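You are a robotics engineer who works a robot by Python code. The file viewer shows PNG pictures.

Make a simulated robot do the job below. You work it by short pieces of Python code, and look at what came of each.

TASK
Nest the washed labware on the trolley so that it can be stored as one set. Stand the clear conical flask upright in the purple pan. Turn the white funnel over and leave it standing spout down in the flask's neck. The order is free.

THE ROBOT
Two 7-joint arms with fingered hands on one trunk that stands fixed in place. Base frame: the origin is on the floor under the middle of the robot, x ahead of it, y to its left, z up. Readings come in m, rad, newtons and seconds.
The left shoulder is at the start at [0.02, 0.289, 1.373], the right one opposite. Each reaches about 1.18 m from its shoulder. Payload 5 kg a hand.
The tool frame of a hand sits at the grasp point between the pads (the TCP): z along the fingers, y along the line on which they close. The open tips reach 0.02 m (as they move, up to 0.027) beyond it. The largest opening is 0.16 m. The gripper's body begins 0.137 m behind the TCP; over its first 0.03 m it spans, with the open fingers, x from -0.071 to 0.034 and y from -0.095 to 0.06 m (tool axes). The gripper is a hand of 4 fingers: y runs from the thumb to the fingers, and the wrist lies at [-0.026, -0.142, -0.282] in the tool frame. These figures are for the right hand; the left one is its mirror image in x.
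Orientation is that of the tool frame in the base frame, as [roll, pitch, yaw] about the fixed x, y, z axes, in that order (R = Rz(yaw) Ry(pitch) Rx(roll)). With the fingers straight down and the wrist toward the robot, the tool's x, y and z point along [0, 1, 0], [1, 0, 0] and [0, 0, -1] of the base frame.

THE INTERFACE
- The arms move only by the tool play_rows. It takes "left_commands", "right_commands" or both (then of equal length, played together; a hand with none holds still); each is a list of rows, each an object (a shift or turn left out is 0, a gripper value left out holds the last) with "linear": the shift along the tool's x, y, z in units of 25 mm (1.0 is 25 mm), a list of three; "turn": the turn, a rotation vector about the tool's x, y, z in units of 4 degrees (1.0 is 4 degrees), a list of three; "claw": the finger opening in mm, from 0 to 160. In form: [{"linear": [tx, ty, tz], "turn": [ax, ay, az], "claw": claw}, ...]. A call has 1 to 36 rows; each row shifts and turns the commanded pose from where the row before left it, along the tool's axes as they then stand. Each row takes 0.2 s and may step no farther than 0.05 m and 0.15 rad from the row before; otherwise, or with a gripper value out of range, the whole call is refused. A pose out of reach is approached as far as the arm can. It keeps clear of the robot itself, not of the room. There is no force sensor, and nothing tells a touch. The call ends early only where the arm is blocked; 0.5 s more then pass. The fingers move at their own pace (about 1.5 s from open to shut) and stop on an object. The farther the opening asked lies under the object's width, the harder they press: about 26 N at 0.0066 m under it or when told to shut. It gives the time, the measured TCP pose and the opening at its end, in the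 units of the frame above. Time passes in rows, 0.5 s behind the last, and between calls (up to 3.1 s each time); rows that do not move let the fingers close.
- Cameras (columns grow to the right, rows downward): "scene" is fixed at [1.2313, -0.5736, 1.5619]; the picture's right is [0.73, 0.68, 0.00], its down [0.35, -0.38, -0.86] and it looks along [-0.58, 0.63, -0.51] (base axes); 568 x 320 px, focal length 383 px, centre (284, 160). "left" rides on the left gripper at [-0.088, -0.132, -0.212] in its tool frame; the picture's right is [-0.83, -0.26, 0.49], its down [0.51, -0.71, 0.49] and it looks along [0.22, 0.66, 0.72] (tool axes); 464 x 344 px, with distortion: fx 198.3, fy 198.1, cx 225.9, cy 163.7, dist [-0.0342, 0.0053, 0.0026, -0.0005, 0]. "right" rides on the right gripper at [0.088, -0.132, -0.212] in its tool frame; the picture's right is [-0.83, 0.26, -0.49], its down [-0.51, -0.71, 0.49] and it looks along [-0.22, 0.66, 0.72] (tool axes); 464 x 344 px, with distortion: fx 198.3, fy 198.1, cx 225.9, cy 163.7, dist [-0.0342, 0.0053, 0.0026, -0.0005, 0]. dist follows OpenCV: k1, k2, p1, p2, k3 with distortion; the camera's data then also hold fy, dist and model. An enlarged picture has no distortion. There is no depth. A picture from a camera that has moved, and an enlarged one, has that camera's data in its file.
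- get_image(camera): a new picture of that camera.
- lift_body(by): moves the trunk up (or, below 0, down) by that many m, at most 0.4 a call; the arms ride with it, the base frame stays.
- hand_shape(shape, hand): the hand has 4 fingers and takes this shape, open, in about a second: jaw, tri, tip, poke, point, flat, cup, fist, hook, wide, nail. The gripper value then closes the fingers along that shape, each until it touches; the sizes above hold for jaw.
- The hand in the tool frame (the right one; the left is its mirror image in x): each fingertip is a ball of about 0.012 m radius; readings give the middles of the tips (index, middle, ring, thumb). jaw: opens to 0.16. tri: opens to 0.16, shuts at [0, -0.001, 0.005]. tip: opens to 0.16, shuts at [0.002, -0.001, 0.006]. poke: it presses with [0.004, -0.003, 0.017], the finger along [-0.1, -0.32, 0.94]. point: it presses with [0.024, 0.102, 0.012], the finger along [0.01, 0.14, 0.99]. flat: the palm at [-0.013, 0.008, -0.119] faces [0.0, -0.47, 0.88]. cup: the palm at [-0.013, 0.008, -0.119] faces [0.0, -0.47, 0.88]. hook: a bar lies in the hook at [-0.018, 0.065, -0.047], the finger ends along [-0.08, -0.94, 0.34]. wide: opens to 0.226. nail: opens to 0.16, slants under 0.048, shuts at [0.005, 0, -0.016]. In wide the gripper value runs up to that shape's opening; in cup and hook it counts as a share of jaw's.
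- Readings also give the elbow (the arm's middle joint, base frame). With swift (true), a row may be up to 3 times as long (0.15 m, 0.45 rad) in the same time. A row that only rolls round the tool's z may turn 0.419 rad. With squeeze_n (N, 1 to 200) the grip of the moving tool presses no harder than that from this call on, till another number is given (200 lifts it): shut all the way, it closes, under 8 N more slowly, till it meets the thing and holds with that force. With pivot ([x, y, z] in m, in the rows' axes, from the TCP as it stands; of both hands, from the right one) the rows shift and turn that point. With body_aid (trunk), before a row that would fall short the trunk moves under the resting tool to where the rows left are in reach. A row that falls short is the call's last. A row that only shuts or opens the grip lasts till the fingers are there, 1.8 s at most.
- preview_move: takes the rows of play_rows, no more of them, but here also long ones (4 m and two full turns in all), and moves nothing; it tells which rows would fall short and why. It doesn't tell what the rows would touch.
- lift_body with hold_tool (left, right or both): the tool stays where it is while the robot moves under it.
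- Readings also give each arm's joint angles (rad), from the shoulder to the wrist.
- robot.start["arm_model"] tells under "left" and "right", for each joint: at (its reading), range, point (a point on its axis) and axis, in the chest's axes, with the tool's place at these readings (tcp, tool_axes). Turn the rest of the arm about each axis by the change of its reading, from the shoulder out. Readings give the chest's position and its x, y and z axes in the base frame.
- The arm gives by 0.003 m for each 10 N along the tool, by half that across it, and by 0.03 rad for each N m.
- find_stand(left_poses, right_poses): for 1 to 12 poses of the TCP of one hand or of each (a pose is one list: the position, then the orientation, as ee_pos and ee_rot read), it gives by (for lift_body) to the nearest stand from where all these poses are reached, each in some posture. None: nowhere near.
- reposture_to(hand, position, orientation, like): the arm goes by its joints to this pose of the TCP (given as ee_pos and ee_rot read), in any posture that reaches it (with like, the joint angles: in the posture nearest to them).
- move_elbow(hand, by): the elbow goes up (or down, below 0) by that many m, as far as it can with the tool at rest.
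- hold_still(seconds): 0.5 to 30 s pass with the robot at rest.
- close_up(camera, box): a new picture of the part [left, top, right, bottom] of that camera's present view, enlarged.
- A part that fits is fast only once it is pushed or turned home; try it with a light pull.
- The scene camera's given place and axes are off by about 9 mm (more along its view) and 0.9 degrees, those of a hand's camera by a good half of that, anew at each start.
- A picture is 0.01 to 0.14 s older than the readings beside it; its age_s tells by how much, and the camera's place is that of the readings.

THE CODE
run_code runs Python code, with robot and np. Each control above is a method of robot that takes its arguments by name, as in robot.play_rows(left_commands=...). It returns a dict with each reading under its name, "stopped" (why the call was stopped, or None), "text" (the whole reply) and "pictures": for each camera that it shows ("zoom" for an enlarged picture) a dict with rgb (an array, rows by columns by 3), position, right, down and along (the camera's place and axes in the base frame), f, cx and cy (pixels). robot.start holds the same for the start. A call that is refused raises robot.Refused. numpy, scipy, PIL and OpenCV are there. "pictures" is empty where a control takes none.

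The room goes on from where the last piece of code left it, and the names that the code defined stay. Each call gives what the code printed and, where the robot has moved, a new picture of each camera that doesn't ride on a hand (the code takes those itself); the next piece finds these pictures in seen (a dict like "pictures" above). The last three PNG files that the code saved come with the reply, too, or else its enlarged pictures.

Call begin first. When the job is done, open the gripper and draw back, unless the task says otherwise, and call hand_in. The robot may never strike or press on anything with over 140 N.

Request:
begin()

```text
The code runs in /workdir/runs/start0.
time_s: 0.0
left_ee_pos: [0.6576, 0.3038, 1.2806]
left_ee_rot: [-3.139, 0.0, 1.571]
left_width: 0.1598
left_shape: jaw
left_fingertips: [[-0.0105, 0.091, 0.0048], [0.0186, 0.0917, 0.0056], [0.0479, 0.0933, -0.0002], [0.0007, -0.0934, 0.0026]]
left_joint angles: [2.899, 0.08, -0.042, 2.0, -0.072, -0.246, -0.019]
left_elbow: [0.1641, 0.3266, 1.7974]
right_ee_pos: [0.7033, -0.3221, 1.3143]
right_ee_rot: [-3.14, 0.0, 1.572]
right_width: 0.1598
right_shape: jaw
right_fingertips: [[0.012, 0.0916, 0.0051], [-0.0196, 0.0919, 0.0056], [-0.0474, 0.093, 0.0], [-0.0003, -0.0933, 0.0033]]
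right_joint angles: [2.847, 0.082, -0.065, 1.829, 0.012, -0.365, -0.115]
right_elbow: [0.1825, -0.3261, 1.7915]
trunk travel left (down, up): [-0.375, 0.315]
chest position: [0.0083, 0.0001, 1.3721]
chest axes: [[1.0, -0.0002, -0.0066], [0.0002, 1.0, 0.0001], [0.0066, -0.0001, 1.0]]
at 0 s; pictures: scene
```

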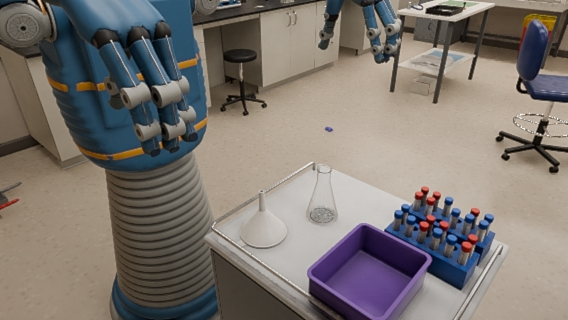

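```python
from PIL import Image
import json
print(robot.start.keys())
print(robot.start['arm_model'])
def save(p,name,scale=1):
    im=Image.fromarray(np.asarray(p['rgb']).astype(np.uint8))
    if scale!=1: im=im.resize((int(im.width*scale),int(im.height*scale)),Image.LANCZOS)
    im.save(name)
def info(p): print({k:v for k,v in p.items() if k!='rgb'}, np.asarray(p['rgb']).shape)
z0=robot.close_up(camera='scene',box=[200,150,380,270]); print(z0['text']); Z0=z0['pictures']['zoom']; info(Z0); save(Z0,'a.png')
L0=robot.get_image(camera='left')['pictures']['left']; info(L0); save(L0,'b.png',2)
R0=robot.get_image(camera='right')['pictures']['right']; info(R0); save(R0,'c.png',2)
S0=robot.start['pictures']['scene']; info(S0)
```

```text
dict_keys(['stopped', 'text', 'time_s', 'left_ee_pos', 'left_ee_rot', 'left_width', 'left_shape', 'left_fingertips', 'left_joint angles', 'left_elbow', 'right_ee_pos', 'right_ee_rot', 'right_width', 'right_shape', 'right_fingertips', 'right_joint angles', 'right_elbow', 'trunk travel left (down, up)', 'chest position', 'chest axes', 'pictures', 'arm_model'])
{'left': {'at': [2.89812, 0.07994, -0.04136, 1.99997, -0.07173, -0.24522, -0.01868], 'range': [[-1.15192, 2.96706], [-0.40143, 2.56563], [-2.56563, 2.56563], [0.03491, 2.51327], [-2.86234, 2.86234], [-2.00713, 2.00713], [-3.00197, 3.00197]], 'point': [[0.011, 0.2083, 0.001], [0.011, 0.2892, 0.001], [0.0423, 0.2999, 0.131], [0.1492, 0.3263, 0.4261], [0.2742, 0.33, 0.3714], [0.4946, 0.3312, 0.1975], [0.5283, 0.3312, 0.154]], 'axis': [[0.0, -1.0, 0.0001], [-0.9721, 0.0, 0.2346], [-0.2339, -0.0799, -0.969], [-0.059, 0.9959, -0.0679], [-0.7852, -0.0043, 0.6193], [0.0146, -0.9998, 0.0116], [-0.6113, 0.0002, 0.7914]], 'slides': [False, False, False, False, False, False, False], 'tcp': [0.6404, 0.3047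, -0.0827], 'tool_axes': [[0.0001, 1.0, -0.0002], [0.9999, -0.0001, 0.012], [0.012, -0.0002, -0.9999]]}, 'right': {'at': [2.84733, 0.08221, -0.06423, 1.82876, 0.01152, -0.36477, -0.11467], 'range': [[-1.15192, 2.96706], [-0.40143, 2.56563], [-2.56563, 2.56563], [0.03491, 2.51327], [-2.86234, 2.86234], [-2.00713, 2.00713], [-3.00197, 3.00197]], 'point': [[0.011, -0.2081, 0.001], [0.011, -0.289, 0.001], [0.0489, -0.3, 0.1292], [0.1705, -0.3279, 0.4184], [0.3009, -0.3366, 0.3789], [0.54, -0.3481, 0.2322], [0.5736, -0.3481, 0.1887]], 'axis': [[0.0, -1.0, 0.0001], [0.9589, 0.0, -0.2837], [0.2828, -0.082, 0.9557], [0.0848, 0.9946, 0.0602], [0.8517, -0.0409, -0.5225], [-0.0907, -0.9934, -0.0701], [0.6115, -0.0001, -0.7912]], 'slides': [False, False, False, False, False, False, False], 'tcp': [0.6859, -0.3217, -0.048], 'tool_axes': [[0.0002, 1.0, 0.0], [0.9999, -0.0002, 0.0122], [0.0122, 0.0, -0.9999]]}}
2.67 times; it has an f, cx and cy of its own
{'position': array([ 1.2313, -0.5736,  1.5619]), 'right': array([0.7347, 0.6784, 0.    ]), 'down': array([ 0.3489, -0.3779, -0.8576]), 'along': array([-0.5817,  0.6301, -0.5144]), 'f': 1021.1, 'cx': 268.0, 'cy': 26.7, 'age_s': 0.106} (320, 568, 3)
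{'position': array([0.5248, 0.216 , 1.493 ]), 'right': array([-0.2594, -0.8344, -0.4863]), 'down': array([-0.7095,  0.5063, -0.4902]), 'along': array([ 0.6553,  0.2178, -0.7233]), 'f': 198.3, 'cx': 225.9, 'cy': 163.7, 'fy': 198.1, 'dist': array([-0.0342,  0.0053,  0.0026, -0.0005,  0.    ]), 'model': 'radial', 'age_s': 0.1} (344, 464, 3)
{'position': array([ 0.57  , -0.2348,  1.5278]), 'right': array([ 0.2578, -0.8344,  0.4871]), 'down': array([-0.7107, -0.5053, -0.4895]), 'along': array([ 0.6546, -0.22  , -0.7232]), 'f': 198.3, 'cx': 225.9, 'cy': 163.7, 'fy': 198.1, 'dist': array([-0.0342,  0.0053,  0.0026, -0.0005,  0.    ]), 'model': 'radial', 'age_s': 0.097} (344, 464, 3)
{'position': array([ 1.2313, -0.5736,  1.5619]), 'right': array([0.7347, 0.6784, 0.    ]), 'down': array([ 0.3489, -0.3779, -0.8576]), 'along': array([-0.5817,  0.6301, -0.5144]), 'f': 382.9, 'cx': 284.0, 'cy': 160.0, 'age_s': 0.106} (320, 568, 3)
at 0 s; pictures: a.png, b.png, c.png
```

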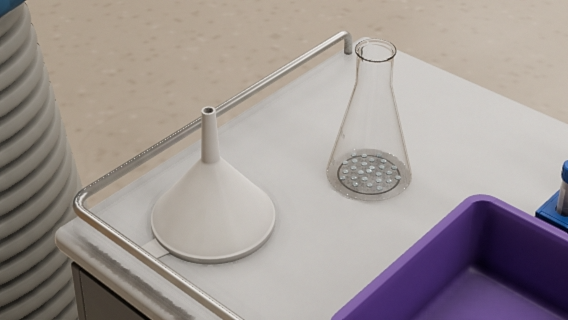

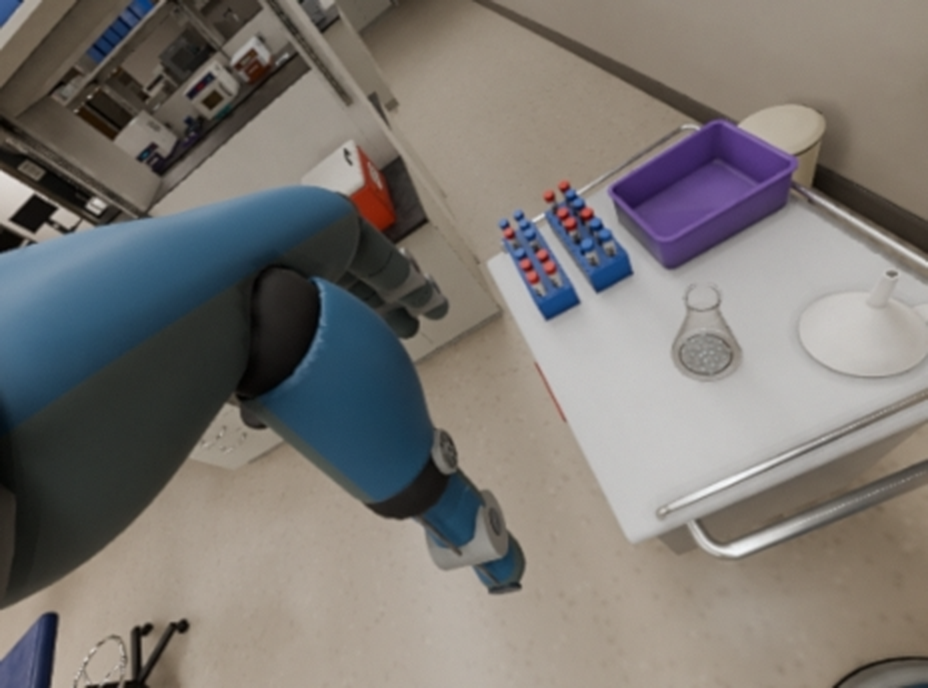

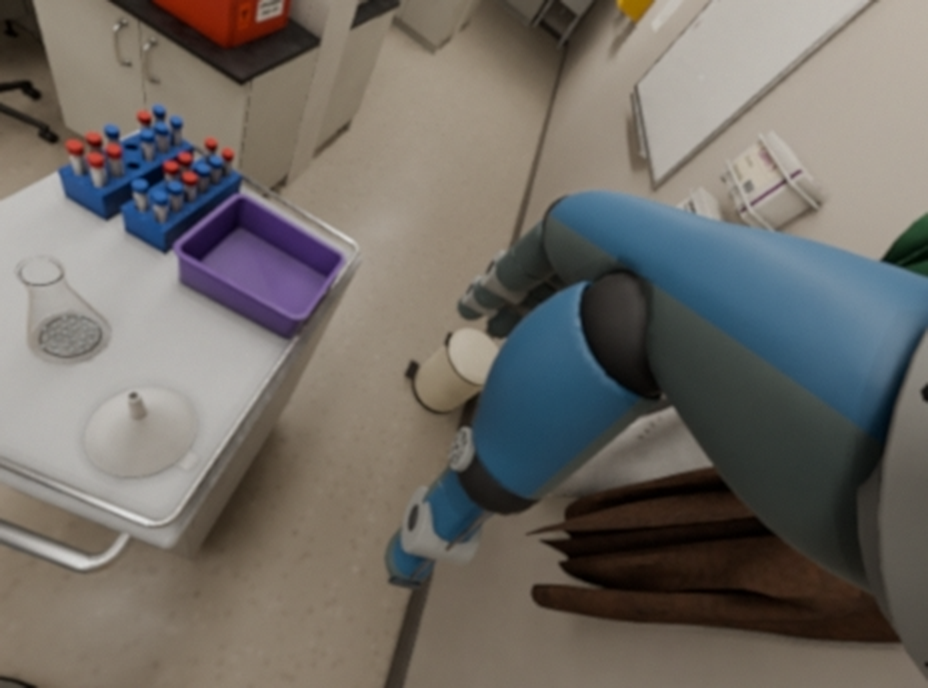

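```python
Z1=robot.close_up(camera='scene',box=[275,160,370,230])['pictures']['zoom']; info(Z1); save(Z1,'a.png',2)
Z2=robot.close_up(camera='scene',box=[215,182,310,254])['pictures']['zoom']; info(Z2); save(Z2,'b.png',2)
Z3=robot.close_up(camera='scene',box=[280,170,520,320])['pictures']['zoom']; info(Z3); save(Z3,'c.png',2)
```

```text
{'position': array([ 1.2313, -0.5736,  1.5619]), 'right': array([0.7347, 0.6784, 0.    ]), 'down': array([ 0.3489, -0.3779, -0.8576]), 'along': array([-0.5817,  0.6301, -0.5144]), 'f': 1750.5, 'cx': 108.0, 'cy': 0.0, 'age_s': 0.106} (320, 568, 3)
{'position': array([ 1.2313, -0.5736,  1.5619]), 'right': array([0.7347, 0.6784, 0.    ]), 'down': array([ 0.3489, -0.3779, -0.8576]), 'along': array([-0.5817,  0.6301, -0.5144]), 'f': 1701.9, 'cx': 379.6, 'cy': -97.8, 'age_s': 0.106} (320, 568, 3)
{'position': array([ 1.2313, -0.5736,  1.5619]), 'right': array([0.7347, 0.6784, 0.    ]), 'down': array([ 0.3489, -0.3779, -0.8576]), 'along': array([-0.5817,  0.6301, -0.5144]), 'f': 816.9, 'cx': 36.5, 'cy': -21.3, 'age_s': 0.106} (320, 568, 3)
at 0 s; pictures: a.png, b.png, c.png
```

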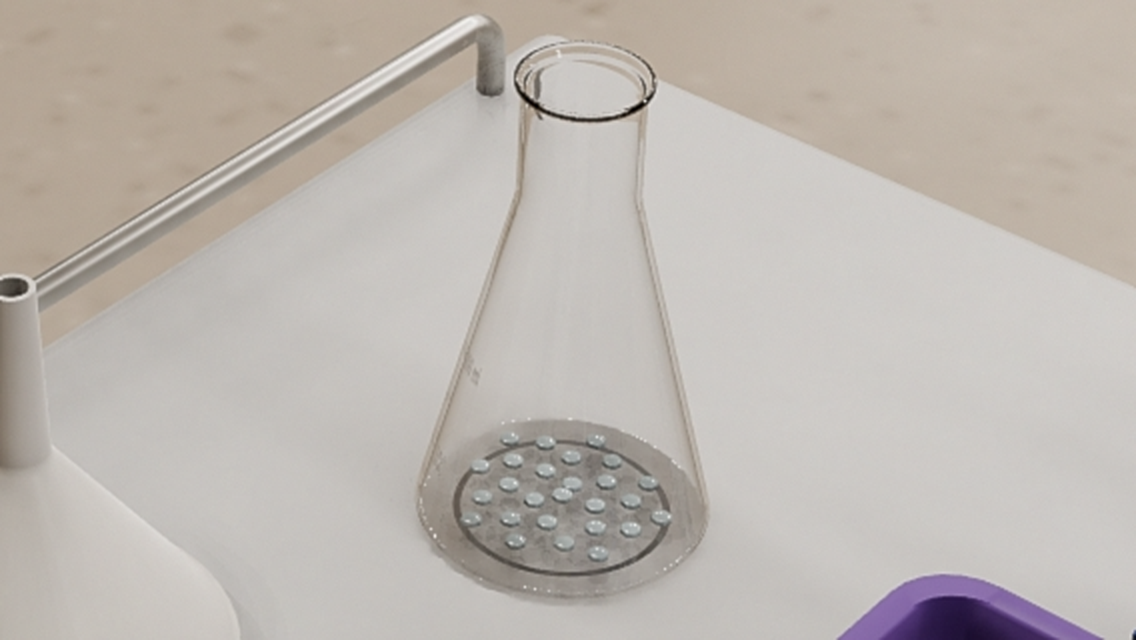

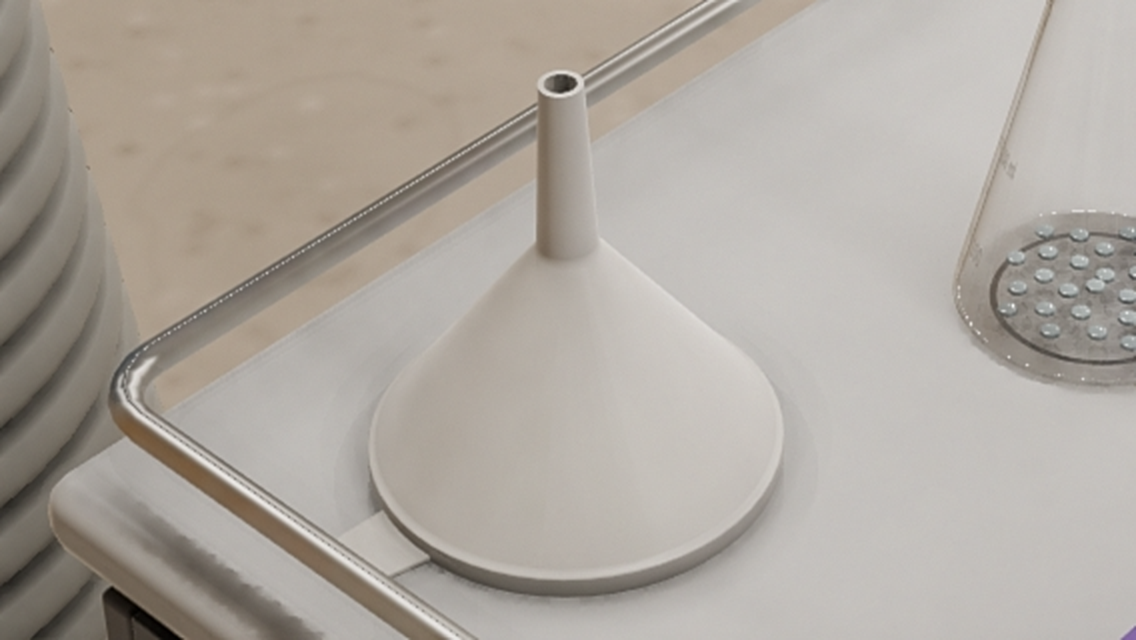

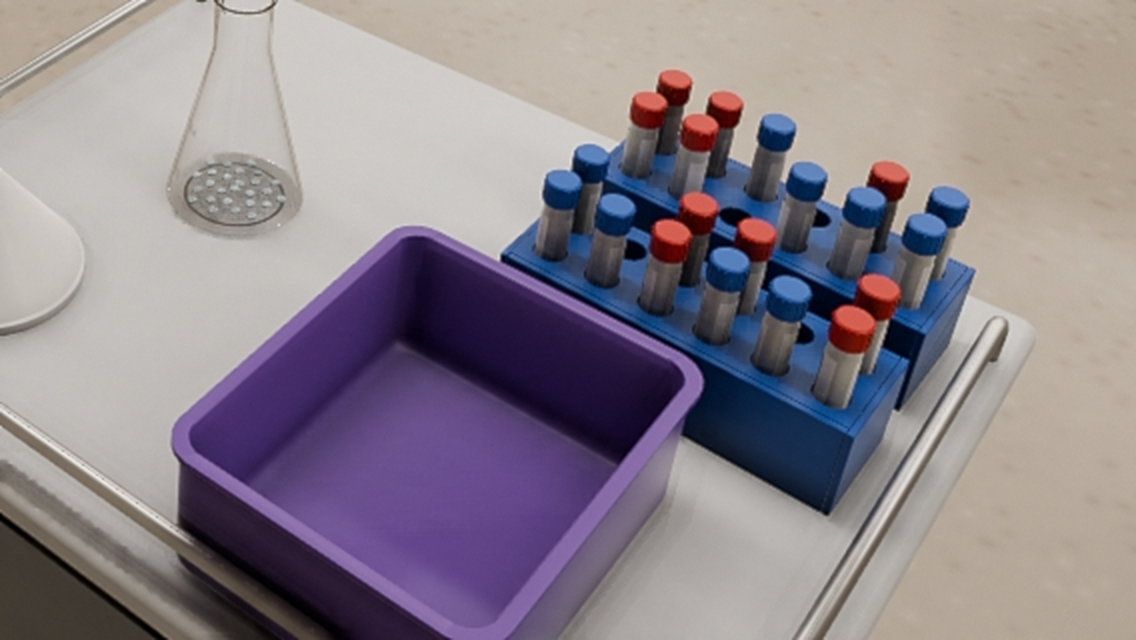

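```python
ZL=robot.close_up(camera='left',box=[320,110,464,215])['pictures']['zoom']; info(ZL); save(ZL,'a.png',2)
ZR=robot.close_up(camera='right',box=[0,120,160,250])['pictures']['zoom']; info(ZR); save(ZR,'b.png',2)
ZL2=robot.close_up(camera='left',box=[240,45,420,170])['pictures']['zoom']; info(ZL2); save(ZL2,'c.png',2)
```

```text
{'position': array([0.5248, 0.216 , 1.493 ]), 'right': array([-0.2594, -0.8344, -0.4863]), 'down': array([-0.7095,  0.5063, -0.4902]), 'along': array([ 0.6553,  0.2178, -0.7233]), 'f': 595.1, 'cx': -284.8, 'cy': 180.7, 'age_s': 0.1} (348, 464, 3)
{'position': array([ 0.57  , -0.2348,  1.5278]), 'right': array([ 0.2578, -0.8344,  0.4871]), 'down': array([-0.7107, -0.5053, -0.4895]), 'along': array([ 0.6546, -0.22  , -0.7232]), 'f': 510.8, 'cx': 619.5, 'cy': 119.0, 'age_s': 0.097} (348, 464, 3)
{'position': array([0.5248, 0.216 , 1.493 ]), 'right': array([-0.2594, -0.8344, -0.4863]), 'down': array([-0.7095,  0.5063, -0.4902]), 'along': array([ 0.6553,  0.2178, -0.7233]), 'f': 487.4, 'cx': -34.8, 'cy': 319.7, 'age_s': 0.1} (348, 464, 3)
at 0 s; pictures: a.png, b.png, c.png
```

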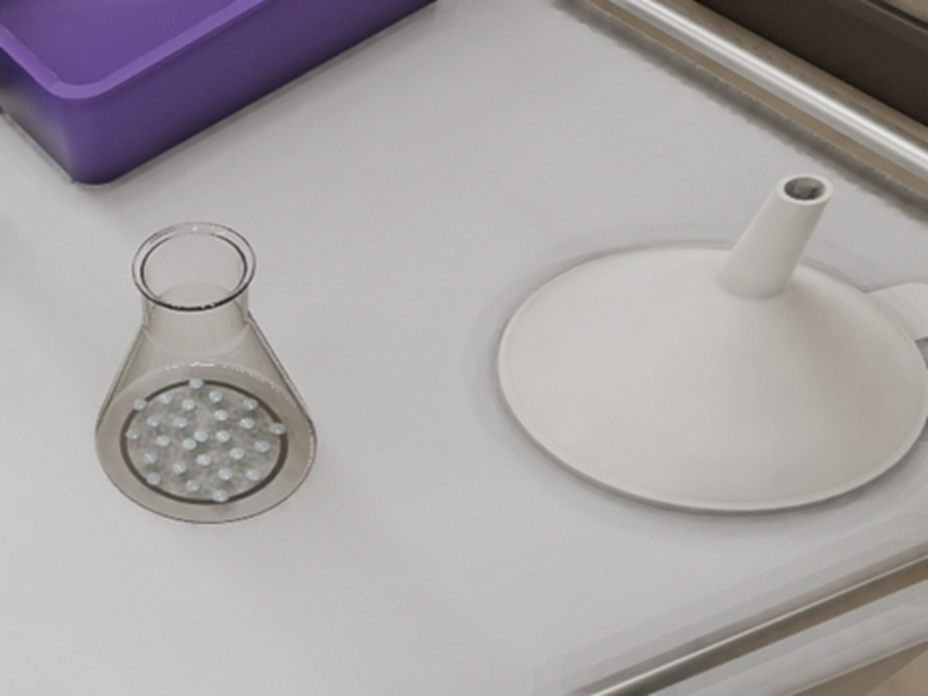

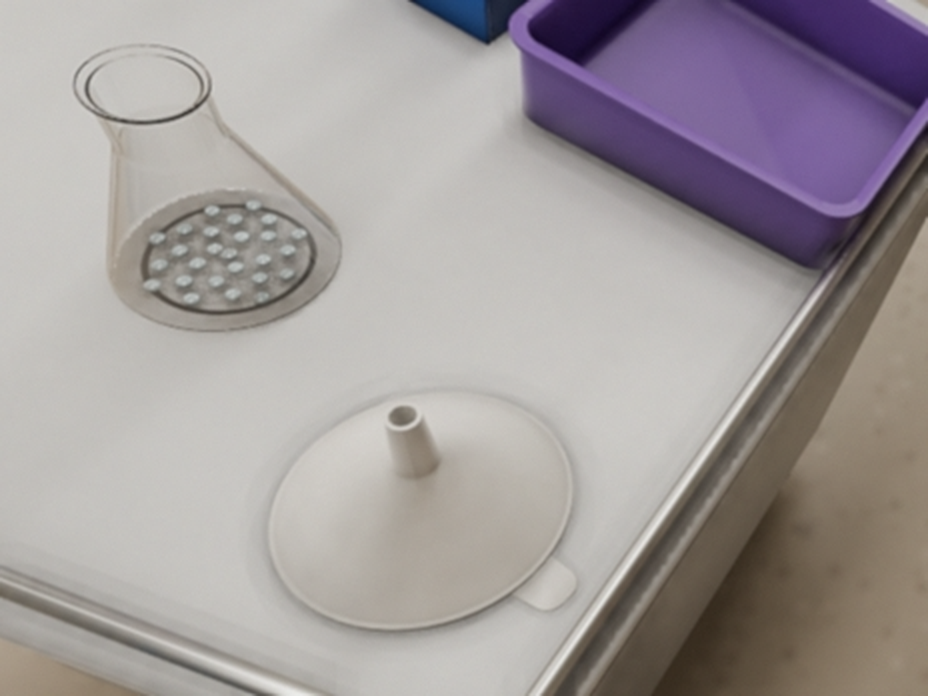

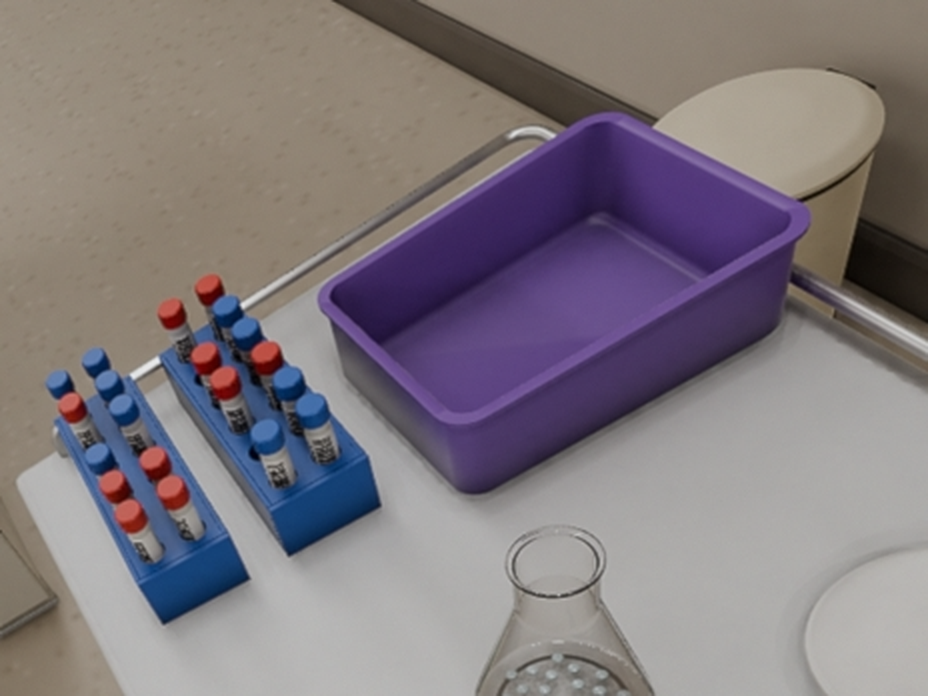

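```python
def ray(p,u,v,s=2):
    u=u/s; v=v/s
    d=p['along']+p['right']*(u-p['cx'])/p['f']+p['down']*(v-p['cy'])/p.get('fy',p['f'])
    return np.array(p['position']),d/np.linalg.norm(d)
def tri(*rays):
    A=np.zeros((3,3));b=np.zeros(3)
    for o,d in rays:
        M=np.eye(3)-np.outer(d,d);A+=M;b+=M@o
    x=np.linalg.solve(A,b)
    return x,[round(float(np.linalg.norm(np.cross(x-o,d))),4) for o,d in rays]
def onz(r,z):
    o,d=r; return o+d*(z-o[2])/d[2]
def proj(p,X,s=2):
    q=np.asarray(X)-p['position']; z=q@p['along']
    return np.array([(q@p['right'])/z*p['f']+p['cx'],(q@p['down'])/z*p.get('fy',p['f'])+p['cy']])*s
np.set_printoptions(precision=4,suppress=True)
print('spout',tri(ray(Z2,561,83),ray(ZL,804,188),ray(ZR,402,416)), tri(ray(ZL,804,188),ray(ZR,402,416)))
print('mouth',tri(ray(Z1,586,80),ray(ZL,194,266),ray(ZR,143,84)),tri(ray(ZL,194,266),ray(ZR,143,84)))
print('bead center',tri(ray(Z1,563,494),ray(ZL,201,436),ray(ZR,226,254)),tri(ray(ZL,201,436),ray(ZR,226,254)))
print('flask base',tri(ray(Z1,562,507),ray(ZL,204,441),ray(ZR,228,258)))
print('spoutbase',tri(ray(Z2,568,243),ray(ZL,755,278),ray(ZR,416,460)))
print('funnel base',tri(ray(Z2,576,447),ray(ZL,718,378),ray(ZR,420,510)))
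print('pan corner near flask',tri(ray(Z3,413,231),ray(ZL2,459,420),ray(ZR,516,28)))
print('pan corner near funnel',tri(ray(Z3,181,441),ray(ZL2,803,219),ray(ZR,844,211)))
print('pan corner far rack',tri(ray(Z3,697,381),ray(ZL2,324,296)))
```

```text
spout (array([ 0.6987, -0.0828,  1.0443]), [0.0069, 0.0056, 0.0016]) (array([ 0.6956, -0.0855,  1.0466]), [0.0017, 0.0017])
mouth (array([0.7645, 0.0654, 1.0632]), [0.0081, 0.0057, 0.0026]) (array([0.7608, 0.0619, 1.0644]), [0.001, 0.001])
bead center (array([0.7651, 0.0655, 0.9237]), [0.0085, 0.0062, 0.0025]) (array([0.7609, 0.0619, 0.9263]), [0.0012, 0.0012])
flask base (array([0.7648, 0.0652, 0.9193]), [0.0088, 0.0069, 0.002])
spoutbase (array([ 0.6988, -0.0833,  0.9922]), [0.0075, 0.0063, 0.0015])
funnel base (array([ 0.6967, -0.0836,  0.9225]), [0.0097, 0.0101, 0.002])
pan corner near flask (array([0.9099, 0.0245, 0.9993]), [0.008, 0.007, 0.0018])
pan corner near funnel (array([ 0.9097, -0.167 ,  0.9992]), [0.0089, 0.0082, 0.0019])
pan corner far rack (array([1.0655, 0.0225, 0.9979]), [0.0088, 0.0088])
at 0 s; pictures: none, as the robot has not moved
```

```python
ims=[]
for sh in ['tip','tri']:
    r=robot.hand_shape(shape=sh,hand='right'); print(sh,r['right_width'],r['right_fingertips'])
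    for w in [116,34,12]:
        r=robot.play_rows(right_commands=[{'claw':w},{}]); print(w,r['right_width'],r['right_fingertips'])
        if w!=34:
            p=robot.close_up(camera='scene',box=[0,0,284,200])['pictures']['zoom']; ims.append(p['rgb'])
    r=robot.play_rows(right_commands=[{'claw':160}])
print(r['text'])
Image.fromarray(np.vstack([np.hstack(ims[:2]),np.hstack(ims[2:])])).save('a.png')
```

```text
tip 0.1599 [[0.0005, 0.0918, 0.0042], [-0.0162, -0.0049, -0.0663], [-0.0448, -0.0106, -0.0849], [-0.0003, -0.0933, 0.0033]]
116 0.1184 [[-0.0002, 0.0693, 0.0074], [-0.0157, -0.0047, -0.0734], [-0.0444, -0.0115, -0.0873], [-0.0004, -0.0712, 0.0049]]
34 0.0318 [[0.0023, 0.0285, 0.007], [-0.0159, -0.0051, -0.0739], [-0.0444, -0.0115, -0.0873], [0.0001, -0.0304, 0.0038]]
12 0.0117 [[0.0029, 0.0185, 0.0066], [-0.0156, -0.0069, -0.0727], [-0.0444, -0.0115, -0.0873], [-0.0009, -0.021, 0.0046]]
tri 0.1451 [[0.0145, 0.0917, 0.005], [-0.0161, 0.0807, 0.0057], [-0.0444, -0.0115, -0.0873], [-0.0007, -0.0938, 0.0025]]
116 0.1173 [[0.015, 0.07, 0.0069], [-0.0153, 0.0711, 0.0057], [-0.0444, -0.0115, -0.0873], [0.0001, -0.0708, 0.0054]]
34 0.0337 [[0.0134, 0.0288, 0.0058], [-0.0153, 0.0291, 0.0068], [-0.0444, -0.0115, -0.0873], [0.0004, -0.0307, 0.0051]]
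12 0.0106 [[0.015, 0.0183, 0.0072], [-0.0151, 0.0177, 0.0062], [-0.0444, -0.0115, -0.0873], [-0.0004, -0.0198, 0.0044]]
time_s: 20.6
left_ee_pos: [0.6574, 0.3038, 1.2808]
left_ee_rot: [-3.139, 0.0, 1.571]
left_width: 0.1598
left_shape: jaw
left_fingertips: [[-0.0105, 0.091, 0.0048], [0.0186, 0.0917, 0.0056], [0.0479, 0.0933, -0.0002], [0.0007, -0.0934, 0.0026]]
left_joint angles: [2.897, 0.08, -0.042, 1.998, -0.072, -0.248, -0.019]
left_elbow: [0.1611, 0.3232, 1.7943]
right_ee_pos: [0.7024, -0.3226, 1.3152]
right_ee_rot: [-3.14, 0.0, 1.572]
right_width: 0.16
right_shape: tri
right_fingertips: [[0.0151, 0.0926, 0.005], [-0.0147, 0.0922, 0.0069], [-0.0444, -0.0115, -0.0873], [0.0002, -0.0931, 0.0026]]
right_joint angles: [2.85, 0.082, -0.065, 1.829, 0.012, -0.368, -0.115]
right_elbow: [0.1834, -0.3319, 1.7911]
right joints allow a turn about the tool's z of: [2.618, -2.269]
trunk travel left (down, up): [-0.375, 0.315]
chest position: [0.0082, 0.0001, 1.3721]
chest axes: [[1.0, 0.0, -0.0065], [0.0, 1.0, 0.0001], [0.0065, -0.0001, 1.0]]
at 21 s; pictures: scene, a.png
```

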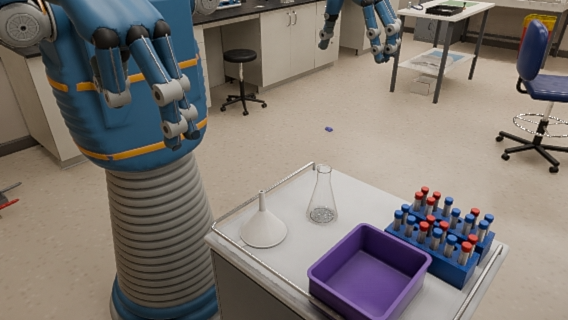

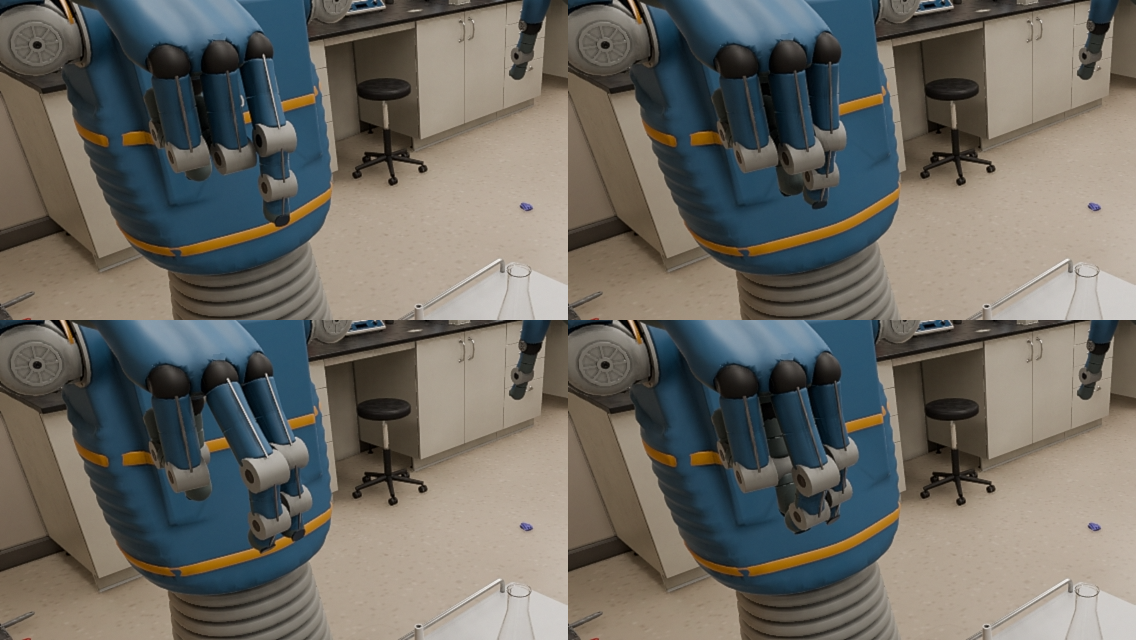

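```python
from scipy.spatial.transform import Rotation as Rot
from scipy.optimize import least_squares
ST=dict(r)
def upd(r):
    for k,v in r.items():
        if k.startswith(('left_','right_','chest','time')): ST[k]=v
    return r
def pose(h): return np.array(ST[h+'_ee_pos'],float),Rot.from_euler('xyz',ST[h+'_ee_rot']).as_matrix()
def eul(R): return Rot.from_matrix(R).as_euler('xyz').tolist()
def Rax(ax,deg): return Rot.from_rotvec(np.array(ax,float)/np.linalg.norm(ax)*np.radians(deg)).as_matrix()
Rz=lambda d:Rax([0,0,1],d); Ry=lambda d:Rax([0,1,0],d); Rx=lambda d:Rax([1,0,0],d)
RD=np.array([[0,1,0],[1,0,0],[0,0,-1]],float).T
def mkrows(p0,R0,p1,R1,step=0.02,astep=5,ease=True,n=None):
    rv=Rot.from_matrix(R0.T@R1).as_rotvec()
    if n is None:
        n=max(1,int(np.ceil(max(np.linalg.norm(p1-p0)/step,np.degrees(np.linalg.norm(rv))/astep))))
        if ease and n>=3: n+=2
    w=np.ones(n)
    if ease and n>=5: w[0]=w[-1]=0.35; w[1]=w[-2]=0.7
    s=np.concatenate([[0],np.cumsum(w)/w.sum()])
    rows=[]
    for i in range(n):
        Ri=R0@Rot.from_rotvec(rv*s[i]).as_matrix(); ds=s[i+1]-s[i]
        rows.append({'linear':(Ri.T@(p1-p0)*ds/0.025).tolist(),'turn':(np.degrees(rv*ds)/4).tolist()})
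    return rows
def show(h):
    p,R=pose(h); print(h,'pos',p,'z',R[:,2],'y',R[:,1],'w',ST[h+'_width'],'q',ST[h+'_joint angles'],'elbow',ST[h+'_elbow'])
def move(h,p1,R1=None,step=0.02,astep=5,quiet=False,**kw):
    p0,R0=pose(h); p1=np.array(p1,float); R1=R0 if R1 is None else R1
    rows=mkrows(p0,R0,p1,R1,step,astep)
    for i in range(0,len(rows),36):
        r=upd(robot.play_rows(**{h+'_commands':rows[i:i+36]},**kw))
        if r['stopped']: print('STOPPED',r['stopped']); print(r['text']); break
    p,R=pose(h)
    if not quiet: show(h); print('  err',p-p1,np.degrees(Rot.from_matrix(R@R1.T).as_rotvec()))
    return r
def prev(h,*wps):
    p0,R0=pose(h); rows=[]
    for p1,R1 in wps:
        p1=np.array(p1,float); rows+=mkrows(p0,R0,p1,R1,n=4,ease=False); p0,R0=p1,R1
    r=robot.preview_move(**{h+'_commands':rows}); print(r['text']); return r
def claw(h,w,**kw):
    r=upd(robot.play_rows(**{h+'_commands':[{'claw':w}]},**kw)); print(h,'width',r[h+'_width'],r[h+'_fingertips'],r['stopped']); return r
AM=robot.start['arm_model']
def fk(h,q,full=False):
    m=AM[h]; R=np.eye(3); t=np.zeros(3); pts=[]
    for i in range(7):
        a=np.array(m['axis'][i]); pt=np.array(m['point'][i]); pts.append(R@pt+t)
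        Ri=Rot.from_rotvec(a/np.linalg.norm(a)*(q[i]-m['at'][i])).as_matrix()
        t=R@(pt-Ri@pt)+t; R=R@Ri
    C=np.array(ST['chest axes']).T; c=np.array(ST['chest position'])
    p=C@(R@np.array(m['tcp'])+t)+c; Rt=C@R@np.array(m['tool_axes']).T
    if full: return p,Rt,[C@x+c for x in pts]
    return p,Rt
def ik(h,p,R,q0,wreg=0.002):
    rg=np.array(AM[h]['range']); q0=np.clip(q0,rg[:,0]+0.031,rg[:,1]-0.031)
    def f(q):
        pp,RR=fk(h,q); return np.concatenate([pp-p,0.3*Rot.from_matrix(RR@R.T).as_rotvec(),wreg*(q-q0)])
    s=least_squares(f,q0,bounds=(rg[:,0]+0.03,rg[:,1]-0.03)); return s.x,np.linalg.norm(s.fun[:6])
for h in ['left','right']:
    p,R=fk(h,ST[h+'_joint angles']); print(p,pose(h)[0],np.degrees(Rot.from_matrix(R@pose(h)[1].T).as_rotvec()))
q=np.array(ST['right_joint angles'])
for name,p,R in [('flask',[0.762,0.063,1.05],Rz(15)@RD),('pan',[0.98,-0.072,1.055],Rz(13)@RD),('panhi',[0.98,-0.072,1.17],Rz(13)@RD),('fun',[0.98,-0.072,1.2],Rz(13)@RD),('pan tilt',[0.98,-0.072,1.055],Rz(13)@Ry(-15)@RD)]:
    qq,e=ik('right',np.array(p),R,q); print(name,qq,e,fk('right',qq,True)[2][3])
    print(robot.find_stand(right_poses=[list(p)+eul(R)])['text'])
```

```text
[0.6482 0.3054 1.2851] [0.6574 0.3038 1.2808] [ 0.0274 -0.3497  0.0004]
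[ 0.6929 -0.3219  1.3208] [ 0.7024 -0.3226  1.3152] [ 0.0116 -0.3709 -0.1048]
flask [ 2.2793 -0.3714  0.2517  1.4939 -0.6835 -0.1211  0.8495] 0.0003345837210980864 [ 0.355  -0.1186  1.6167]
by: 0.0
pan [ 1.8119 -0.1867  0.0372  0.583   0.0524 -0.5796 -0.0681] 0.00011277631488546279 [ 0.4539 -0.2046  1.4443]
by: None
panhi [ 1.9341 -0.1835  0.0455  0.5497  0.0619 -0.733  -0.0637] 0.00013175661340199355 [ 0.4422 -0.2057  1.4969]
by: None
fun [ 1.9495 -0.1831  0.0439  0.5079  0.0641 -0.7899 -0.0614] 0.00015357702285482755 [ 0.4403 -0.206   1.5034]
by: None
pan tilt [ 1.9702 -0.1435  0.1243  1.0485  0.0271 -0.0119 -0.1022] 2.383190940354806e-05 [ 0.4397 -0.2207  1.5133]
by: 0.0
at 21 s; pictures: scene
```

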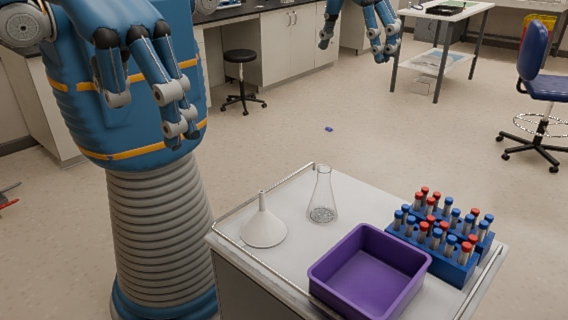

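```python
for t in [3,5,8,10,15]:
    for z in [1.055,1.14,1.22]:
        R=Rz(13)@Ry(-t)@RD
        print(t,z,robot.find_stand(right_poses=[[0.98,-0.072,z]+eul(R)])['text'],end=' | ')
    print()
R=Rz(15)@Ry(-10)@RD
prev('right',([0.755,0.06,1.25],R),([0.76,0.062,1.05],R),([0.76,0.062,1.2],R),([0.98,-0.072,1.2],R),([0.98,-0.072,1.055],R));
```

```text
3 1.055 by: None | 3 1.14 by: None | 3 1.22 by: None | 
5 1.055 by: 0.0 | 5 1.14 by: 0.0 | 5 1.22 by: 0.1 | 
8 1.055 by: 0.0 | 8 1.14 by: 0.0 | 8 1.22 by: 0.0 | 
10 1.055 by: 0.0 | 10 1.14 by: 0.0 | 10 1.22 by: 0.0 | 
15 1.055 by: 0.0 | 15 1.14 by: 0.0 | 15 1.22 by: 0.0 | 
every row is in reach
right fingertips at the last pose, as now bent (base frame): [[1.064, -0.033, 1.067], [1.072, -0.062, 1.065], [0.966, -0.122, 1.14], [0.892, -0.095, 1.037]]
at 21 s; pictures: scene
```

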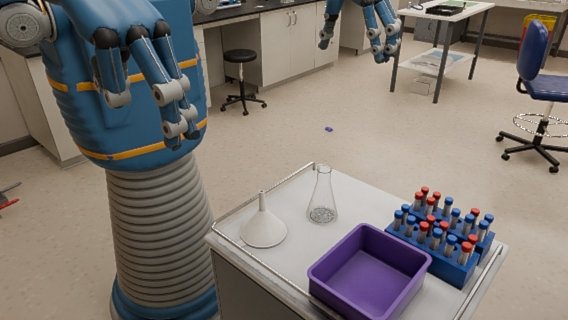

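```python
move('left',[0.62,0.42,1.28],Rz(-15)@RD,step=0.03)
RF=Rz(13)@Ry(-7)@RD
move('right',[0.70,-0.17,1.22],Rz(0)@Ry(-7)@RD,step=0.03)
def cam(c,box=None,name=None,s=2):
    if box is None: p=robot.get_image(camera=c)['pictures'][c]
    else: p=robot.close_up(camera=c,box=[int(round(b)) for b in box])['pictures']['zoom']
    p=dict(p); p['cam']=c
    if name: save(p,name,s)
    return p
R1=cam('right',None,'a.png'); L1=cam('left',None,'b.png')
```

```text
left pos [0.6213 0.4229 1.2789] z [ 0.0014  0.0027 -1.    ] y [ 0.9657 -0.2598  0.0006] w 0.1598 q [2.981, 0.421, -0.166, 1.969, -0.058, -0.37, -0.574] elbow [0.1197, 0.4755, 1.7675]
  err [ 0.0013  0.0029 -0.0011] [ 0.1572 -0.0774 -0.0572]
right pos [ 0.7016 -0.1697  1.2187] z [ 0.1163  0.0035 -0.9932] y [ 0.9932 -0.0042  0.1163] w 0.16 q [2.763, -0.178, 0.087, 2.016, 0.147, 0.031, 0.056] elbow [0.216, -0.2079, 1.7706]
  err [ 0.0016  0.0003 -0.0013] [ 0.2298  0.3193 -0.2169]
at 26 s; pictures: scene, a.png, b.png
```

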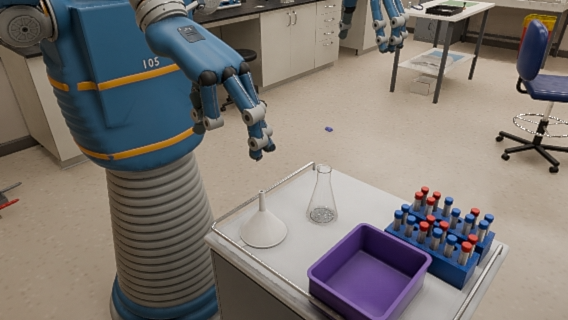

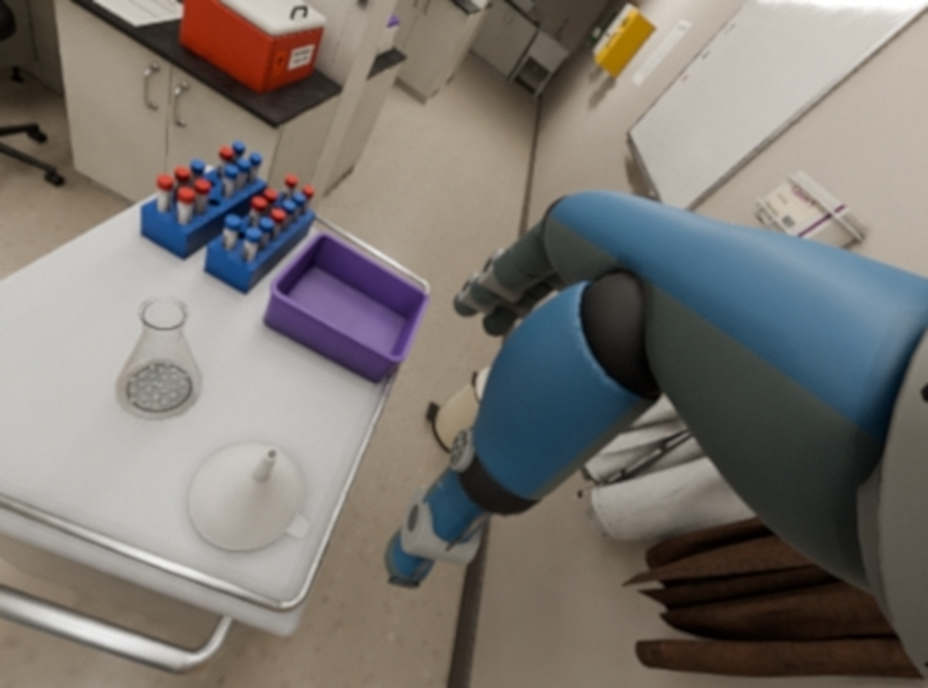

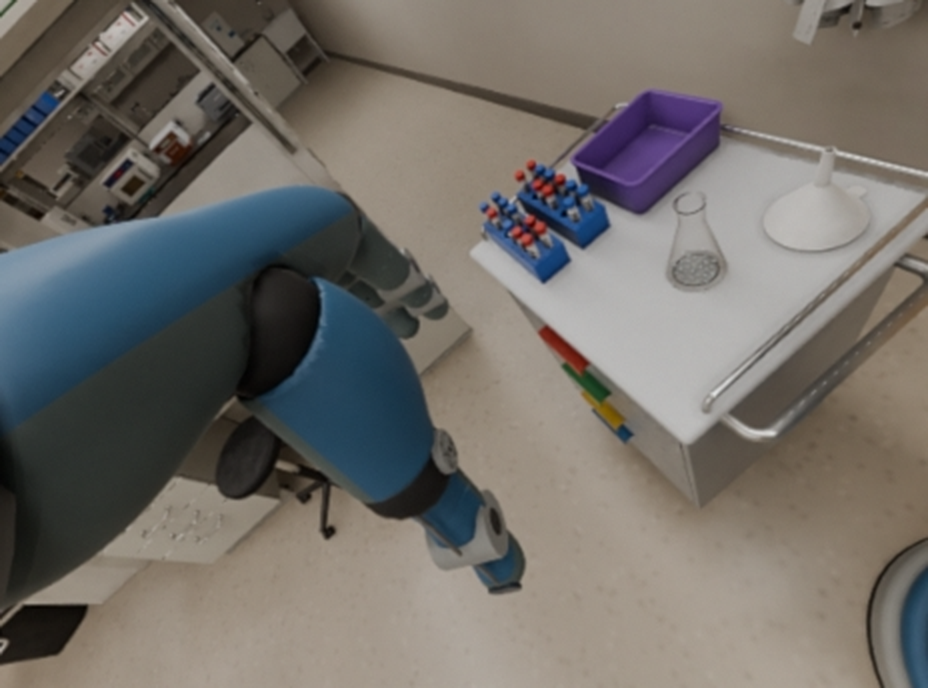

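```python
import cv2
from PIL import ImageDraw
def rawproj(p,X):
    q=np.asarray(X)-p['position']; z=q@p['along']; x=q@p['right']/z; y=q@p['down']/z
    if 'dist' in p:
        k1,k2,p1,p2,k3=p['dist']; r2=x*x+y*y; k=1+k1*r2+k2*r2*r2
        x,y=x*k+2*p1*x*y+p2*(r2+2*x*x), y*k+p1*(r2+2*y*y)+2*p2*x*y
    return np.array([x*p['f']+p['cx'],y*p.get('fy',p['f'])+p['cy']])
def zoomat(c,X,size,base=None):
    base=base or cam(c); H,W=base['rgb'].shape[:2]
    u,v=rawproj(base,X); d=(np.asarray(X)-base['position'])@base['along']
    hw=max(size/2/d*base['f'],W/12); hh=hw*H/W
    if not(0<u<W and 0<v<H) or d<0: return None
    hw=min(hw,W/2); hh=min(hh,H/2)
    u=np.clip(u,hw,W-hw); v=np.clip(v,hh,H-hh)
    return cam(c,[u-hw,v-hh,u+hw,v+hh])
PT={'spout':np.array([0.697,-0.084,1.045]),'mouth':np.array([0.762,0.063,1.064]),'caps':np.array([1.0,0.11,1.02])}
VIEWS=[]
def collect(c):
    b=cam(c); v={'cam':c,'base':b}
    for k,sz in [('spout',0.1),('mouth',0.1),('caps',0.3)]:
        v[k]=zoomat(c,PT[k],sz,b)
    VIEWS.append(v); return v
def mosaic(ps,name,ncol=3,size=(464,348)):
    nrow=(len(ps)+ncol-1)//ncol
    im=Image.new('RGB',(size[0]*ncol,size[1]*nrow))
    for i,p in enumerate(ps):
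        if p is None: continue
        a=p if isinstance(p,Image.Image) else Image.fromarray(p['rgb'])
        im.paste(a,((i%ncol)*size[0],(i//ncol)*size[1]))
    im.save(name)
collect('right'); collect('left'); collect('scene')
move('right',[0.80,-0.12,1.22],Rz(45)@Ry(-7)@RD,step=0.03); collect('right')
move('right',[0.74,-0.12,1.25],Rz(-20)@Ry(5)@RD,step=0.03); collect('right')
mosaic([v[k] for v in VIEWS if v['cam']=='right' for k in ['spout','mouth','caps']],'a.png')
```

```text
right pos [ 0.7998 -0.1216  1.2227] z [ 0.0948  0.0823 -0.9921] y [0.7002 0.7029 0.1253] w 0.16 q [2.342, 0.394, 0.557, 1.518, -0.311, -0.391, -0.581] elbow [0.3417, -0.4444, 1.644]
  err [-0.0002 -0.0016  0.0027] [-0.2259 -0.5033  0.047 ]
right pos [ 0.7404 -0.1198  1.2483] z [-0.0841  0.0276 -0.9961] y [ 0.9353 -0.3425 -0.0885] w 0.16 q [2.67, -0.374, 0.031, 1.625, -0.007, -0.536, 0.639] elbow [0.2389, -0.1239, 1.7304]
  err [ 0.0004  0.0002 -0.0017] [-0.1354  0.1303 -0.0993]
at 32 s; pictures: scene, a.png
```

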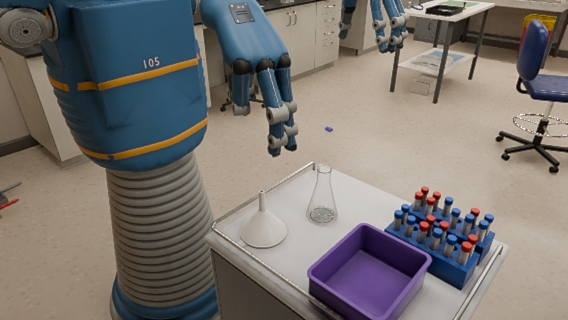

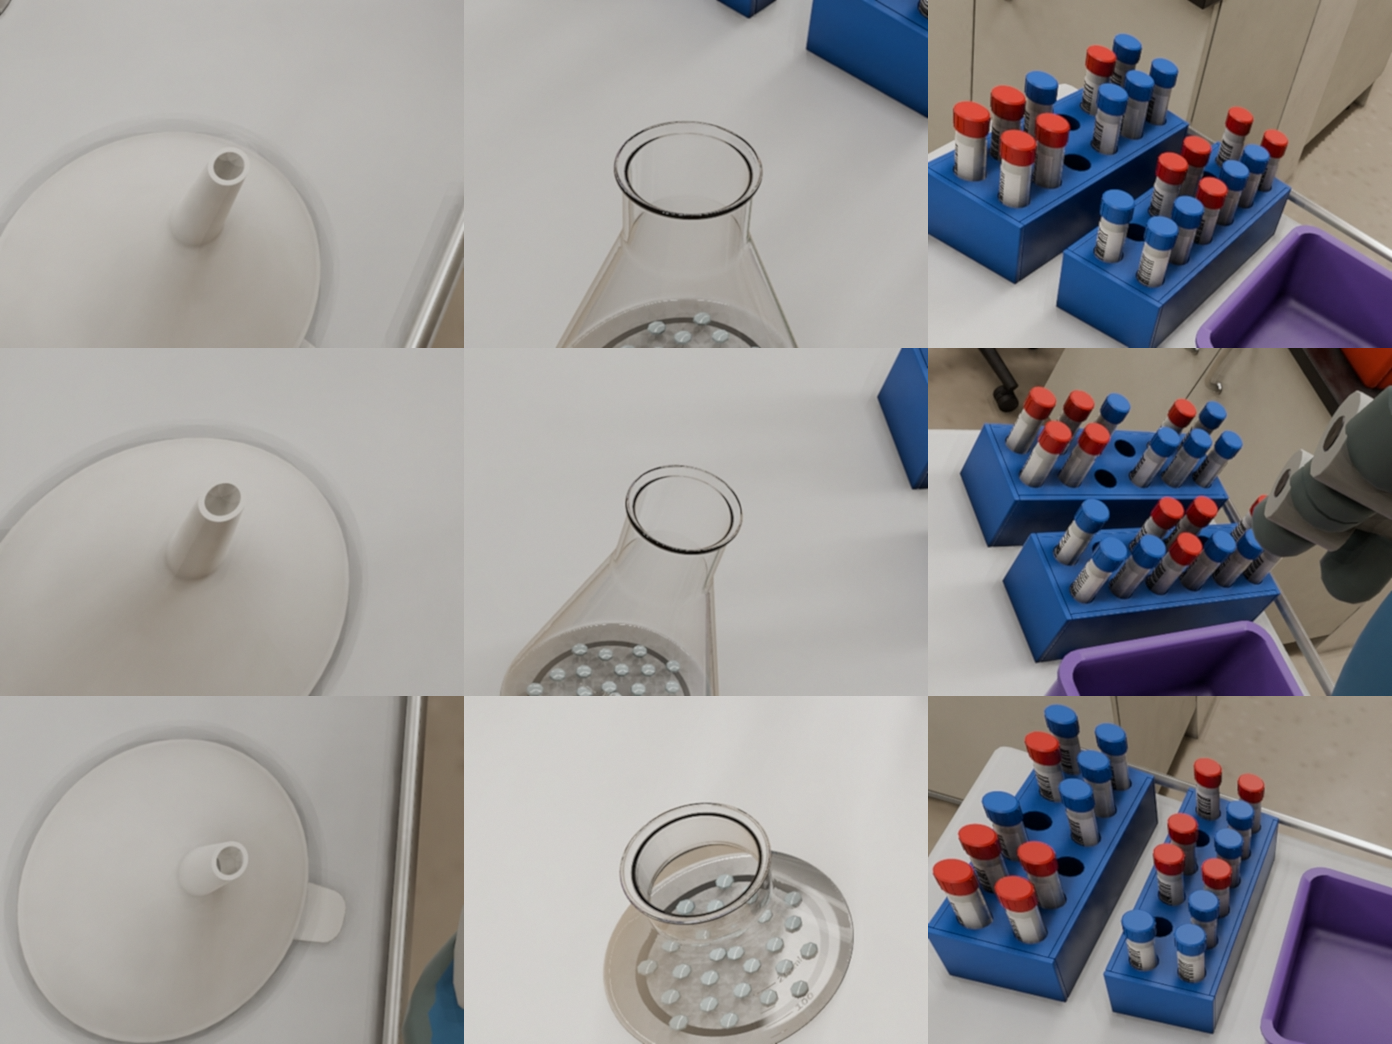

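```python
move('right',[0.70,-0.36,1.28],Rz(20)@Ry(0)@RD,step=0.03); collect('right')
move('left',[0.72,0.14,1.24],Rz(0)@Ry(0)@RD,step=0.03); collect('left')
move('left',[0.74,0.12,1.22],Rz(-40)@Ry(-10)@RD,step=0.03); collect('left')
move('left',[0.62,0.42,1.28],Rz(-15)@RD,step=0.03)
print([v['cam'] for v in VIEWS])
mosaic([VIEWS[i][k] for i in [1,6,7] for k in ['spout','mouth','caps']],'a.png')
mosaic([VIEWS[i][k] for i in [5] for k in ['spout','mouth','caps']],'b.png')
mosaic([VIEWS[i][k] for i in [2] for k in ['spout','mouth','caps']],'c.png',ncol=2,size=(568,320))
```

```text
right pos [ 0.7003 -0.3613  1.2782] z [-0.0012  0.0049 -1.    ] y [0.9396 0.3421 0.0006] w 0.16 q [2.773, 0.538, 0.148, 1.775, -0.499, -0.464, -0.185] elbow [0.1917, -0.5138, 1.7232]
  err [ 0.0003 -0.0013 -0.0018] [0.2808 0.0661 0.0078]
left pos [0.7199 0.138  1.2427] z [ 0.0056 -0.002  -1.    ] y [1.     0.0002 0.0056] w 0.1598 q [2.744, -0.267, 0.051, 1.836, 0.374, -0.248, -0.101] elbow [0.2184, 0.1671, 1.757]
  err [-0.0001 -0.002   0.0027] [-0.1146 -0.3204  0.012 ]
left pos [0.7382 0.1221 1.2206] z [ 0.1282 -0.1113 -0.9855] y [ 0.7555 -0.6328  0.1698] w 0.1598 q [2.513, 0.368, 0.407, 1.794, -0.051, -0.161, -0.693] elbow [0.2956, 0.4366, 1.6966]
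  err [-0.0018  0.0021  0.0006] [0.0134 0.2834 0.0189]
left pos [0.6202 0.4222 1.2782] z [ 0.0066 -0.0048 -1.    ] y [ 0.9667 -0.2559  0.0076] w 0.1598 q [2.985, 0.429, -0.166, 1.976, -0.066, -0.36, -0.565] elbow [0.1165, 0.4822, 1.7655]
  err [ 0.0002  0.0022 -0.0018] [-0.2781 -0.3761  0.1727]
['right', 'left', 'scene', 'right', 'right', 'right', 'left', 'left']
at 46 s; pictures: scene, a.png, b.png, c.png
```

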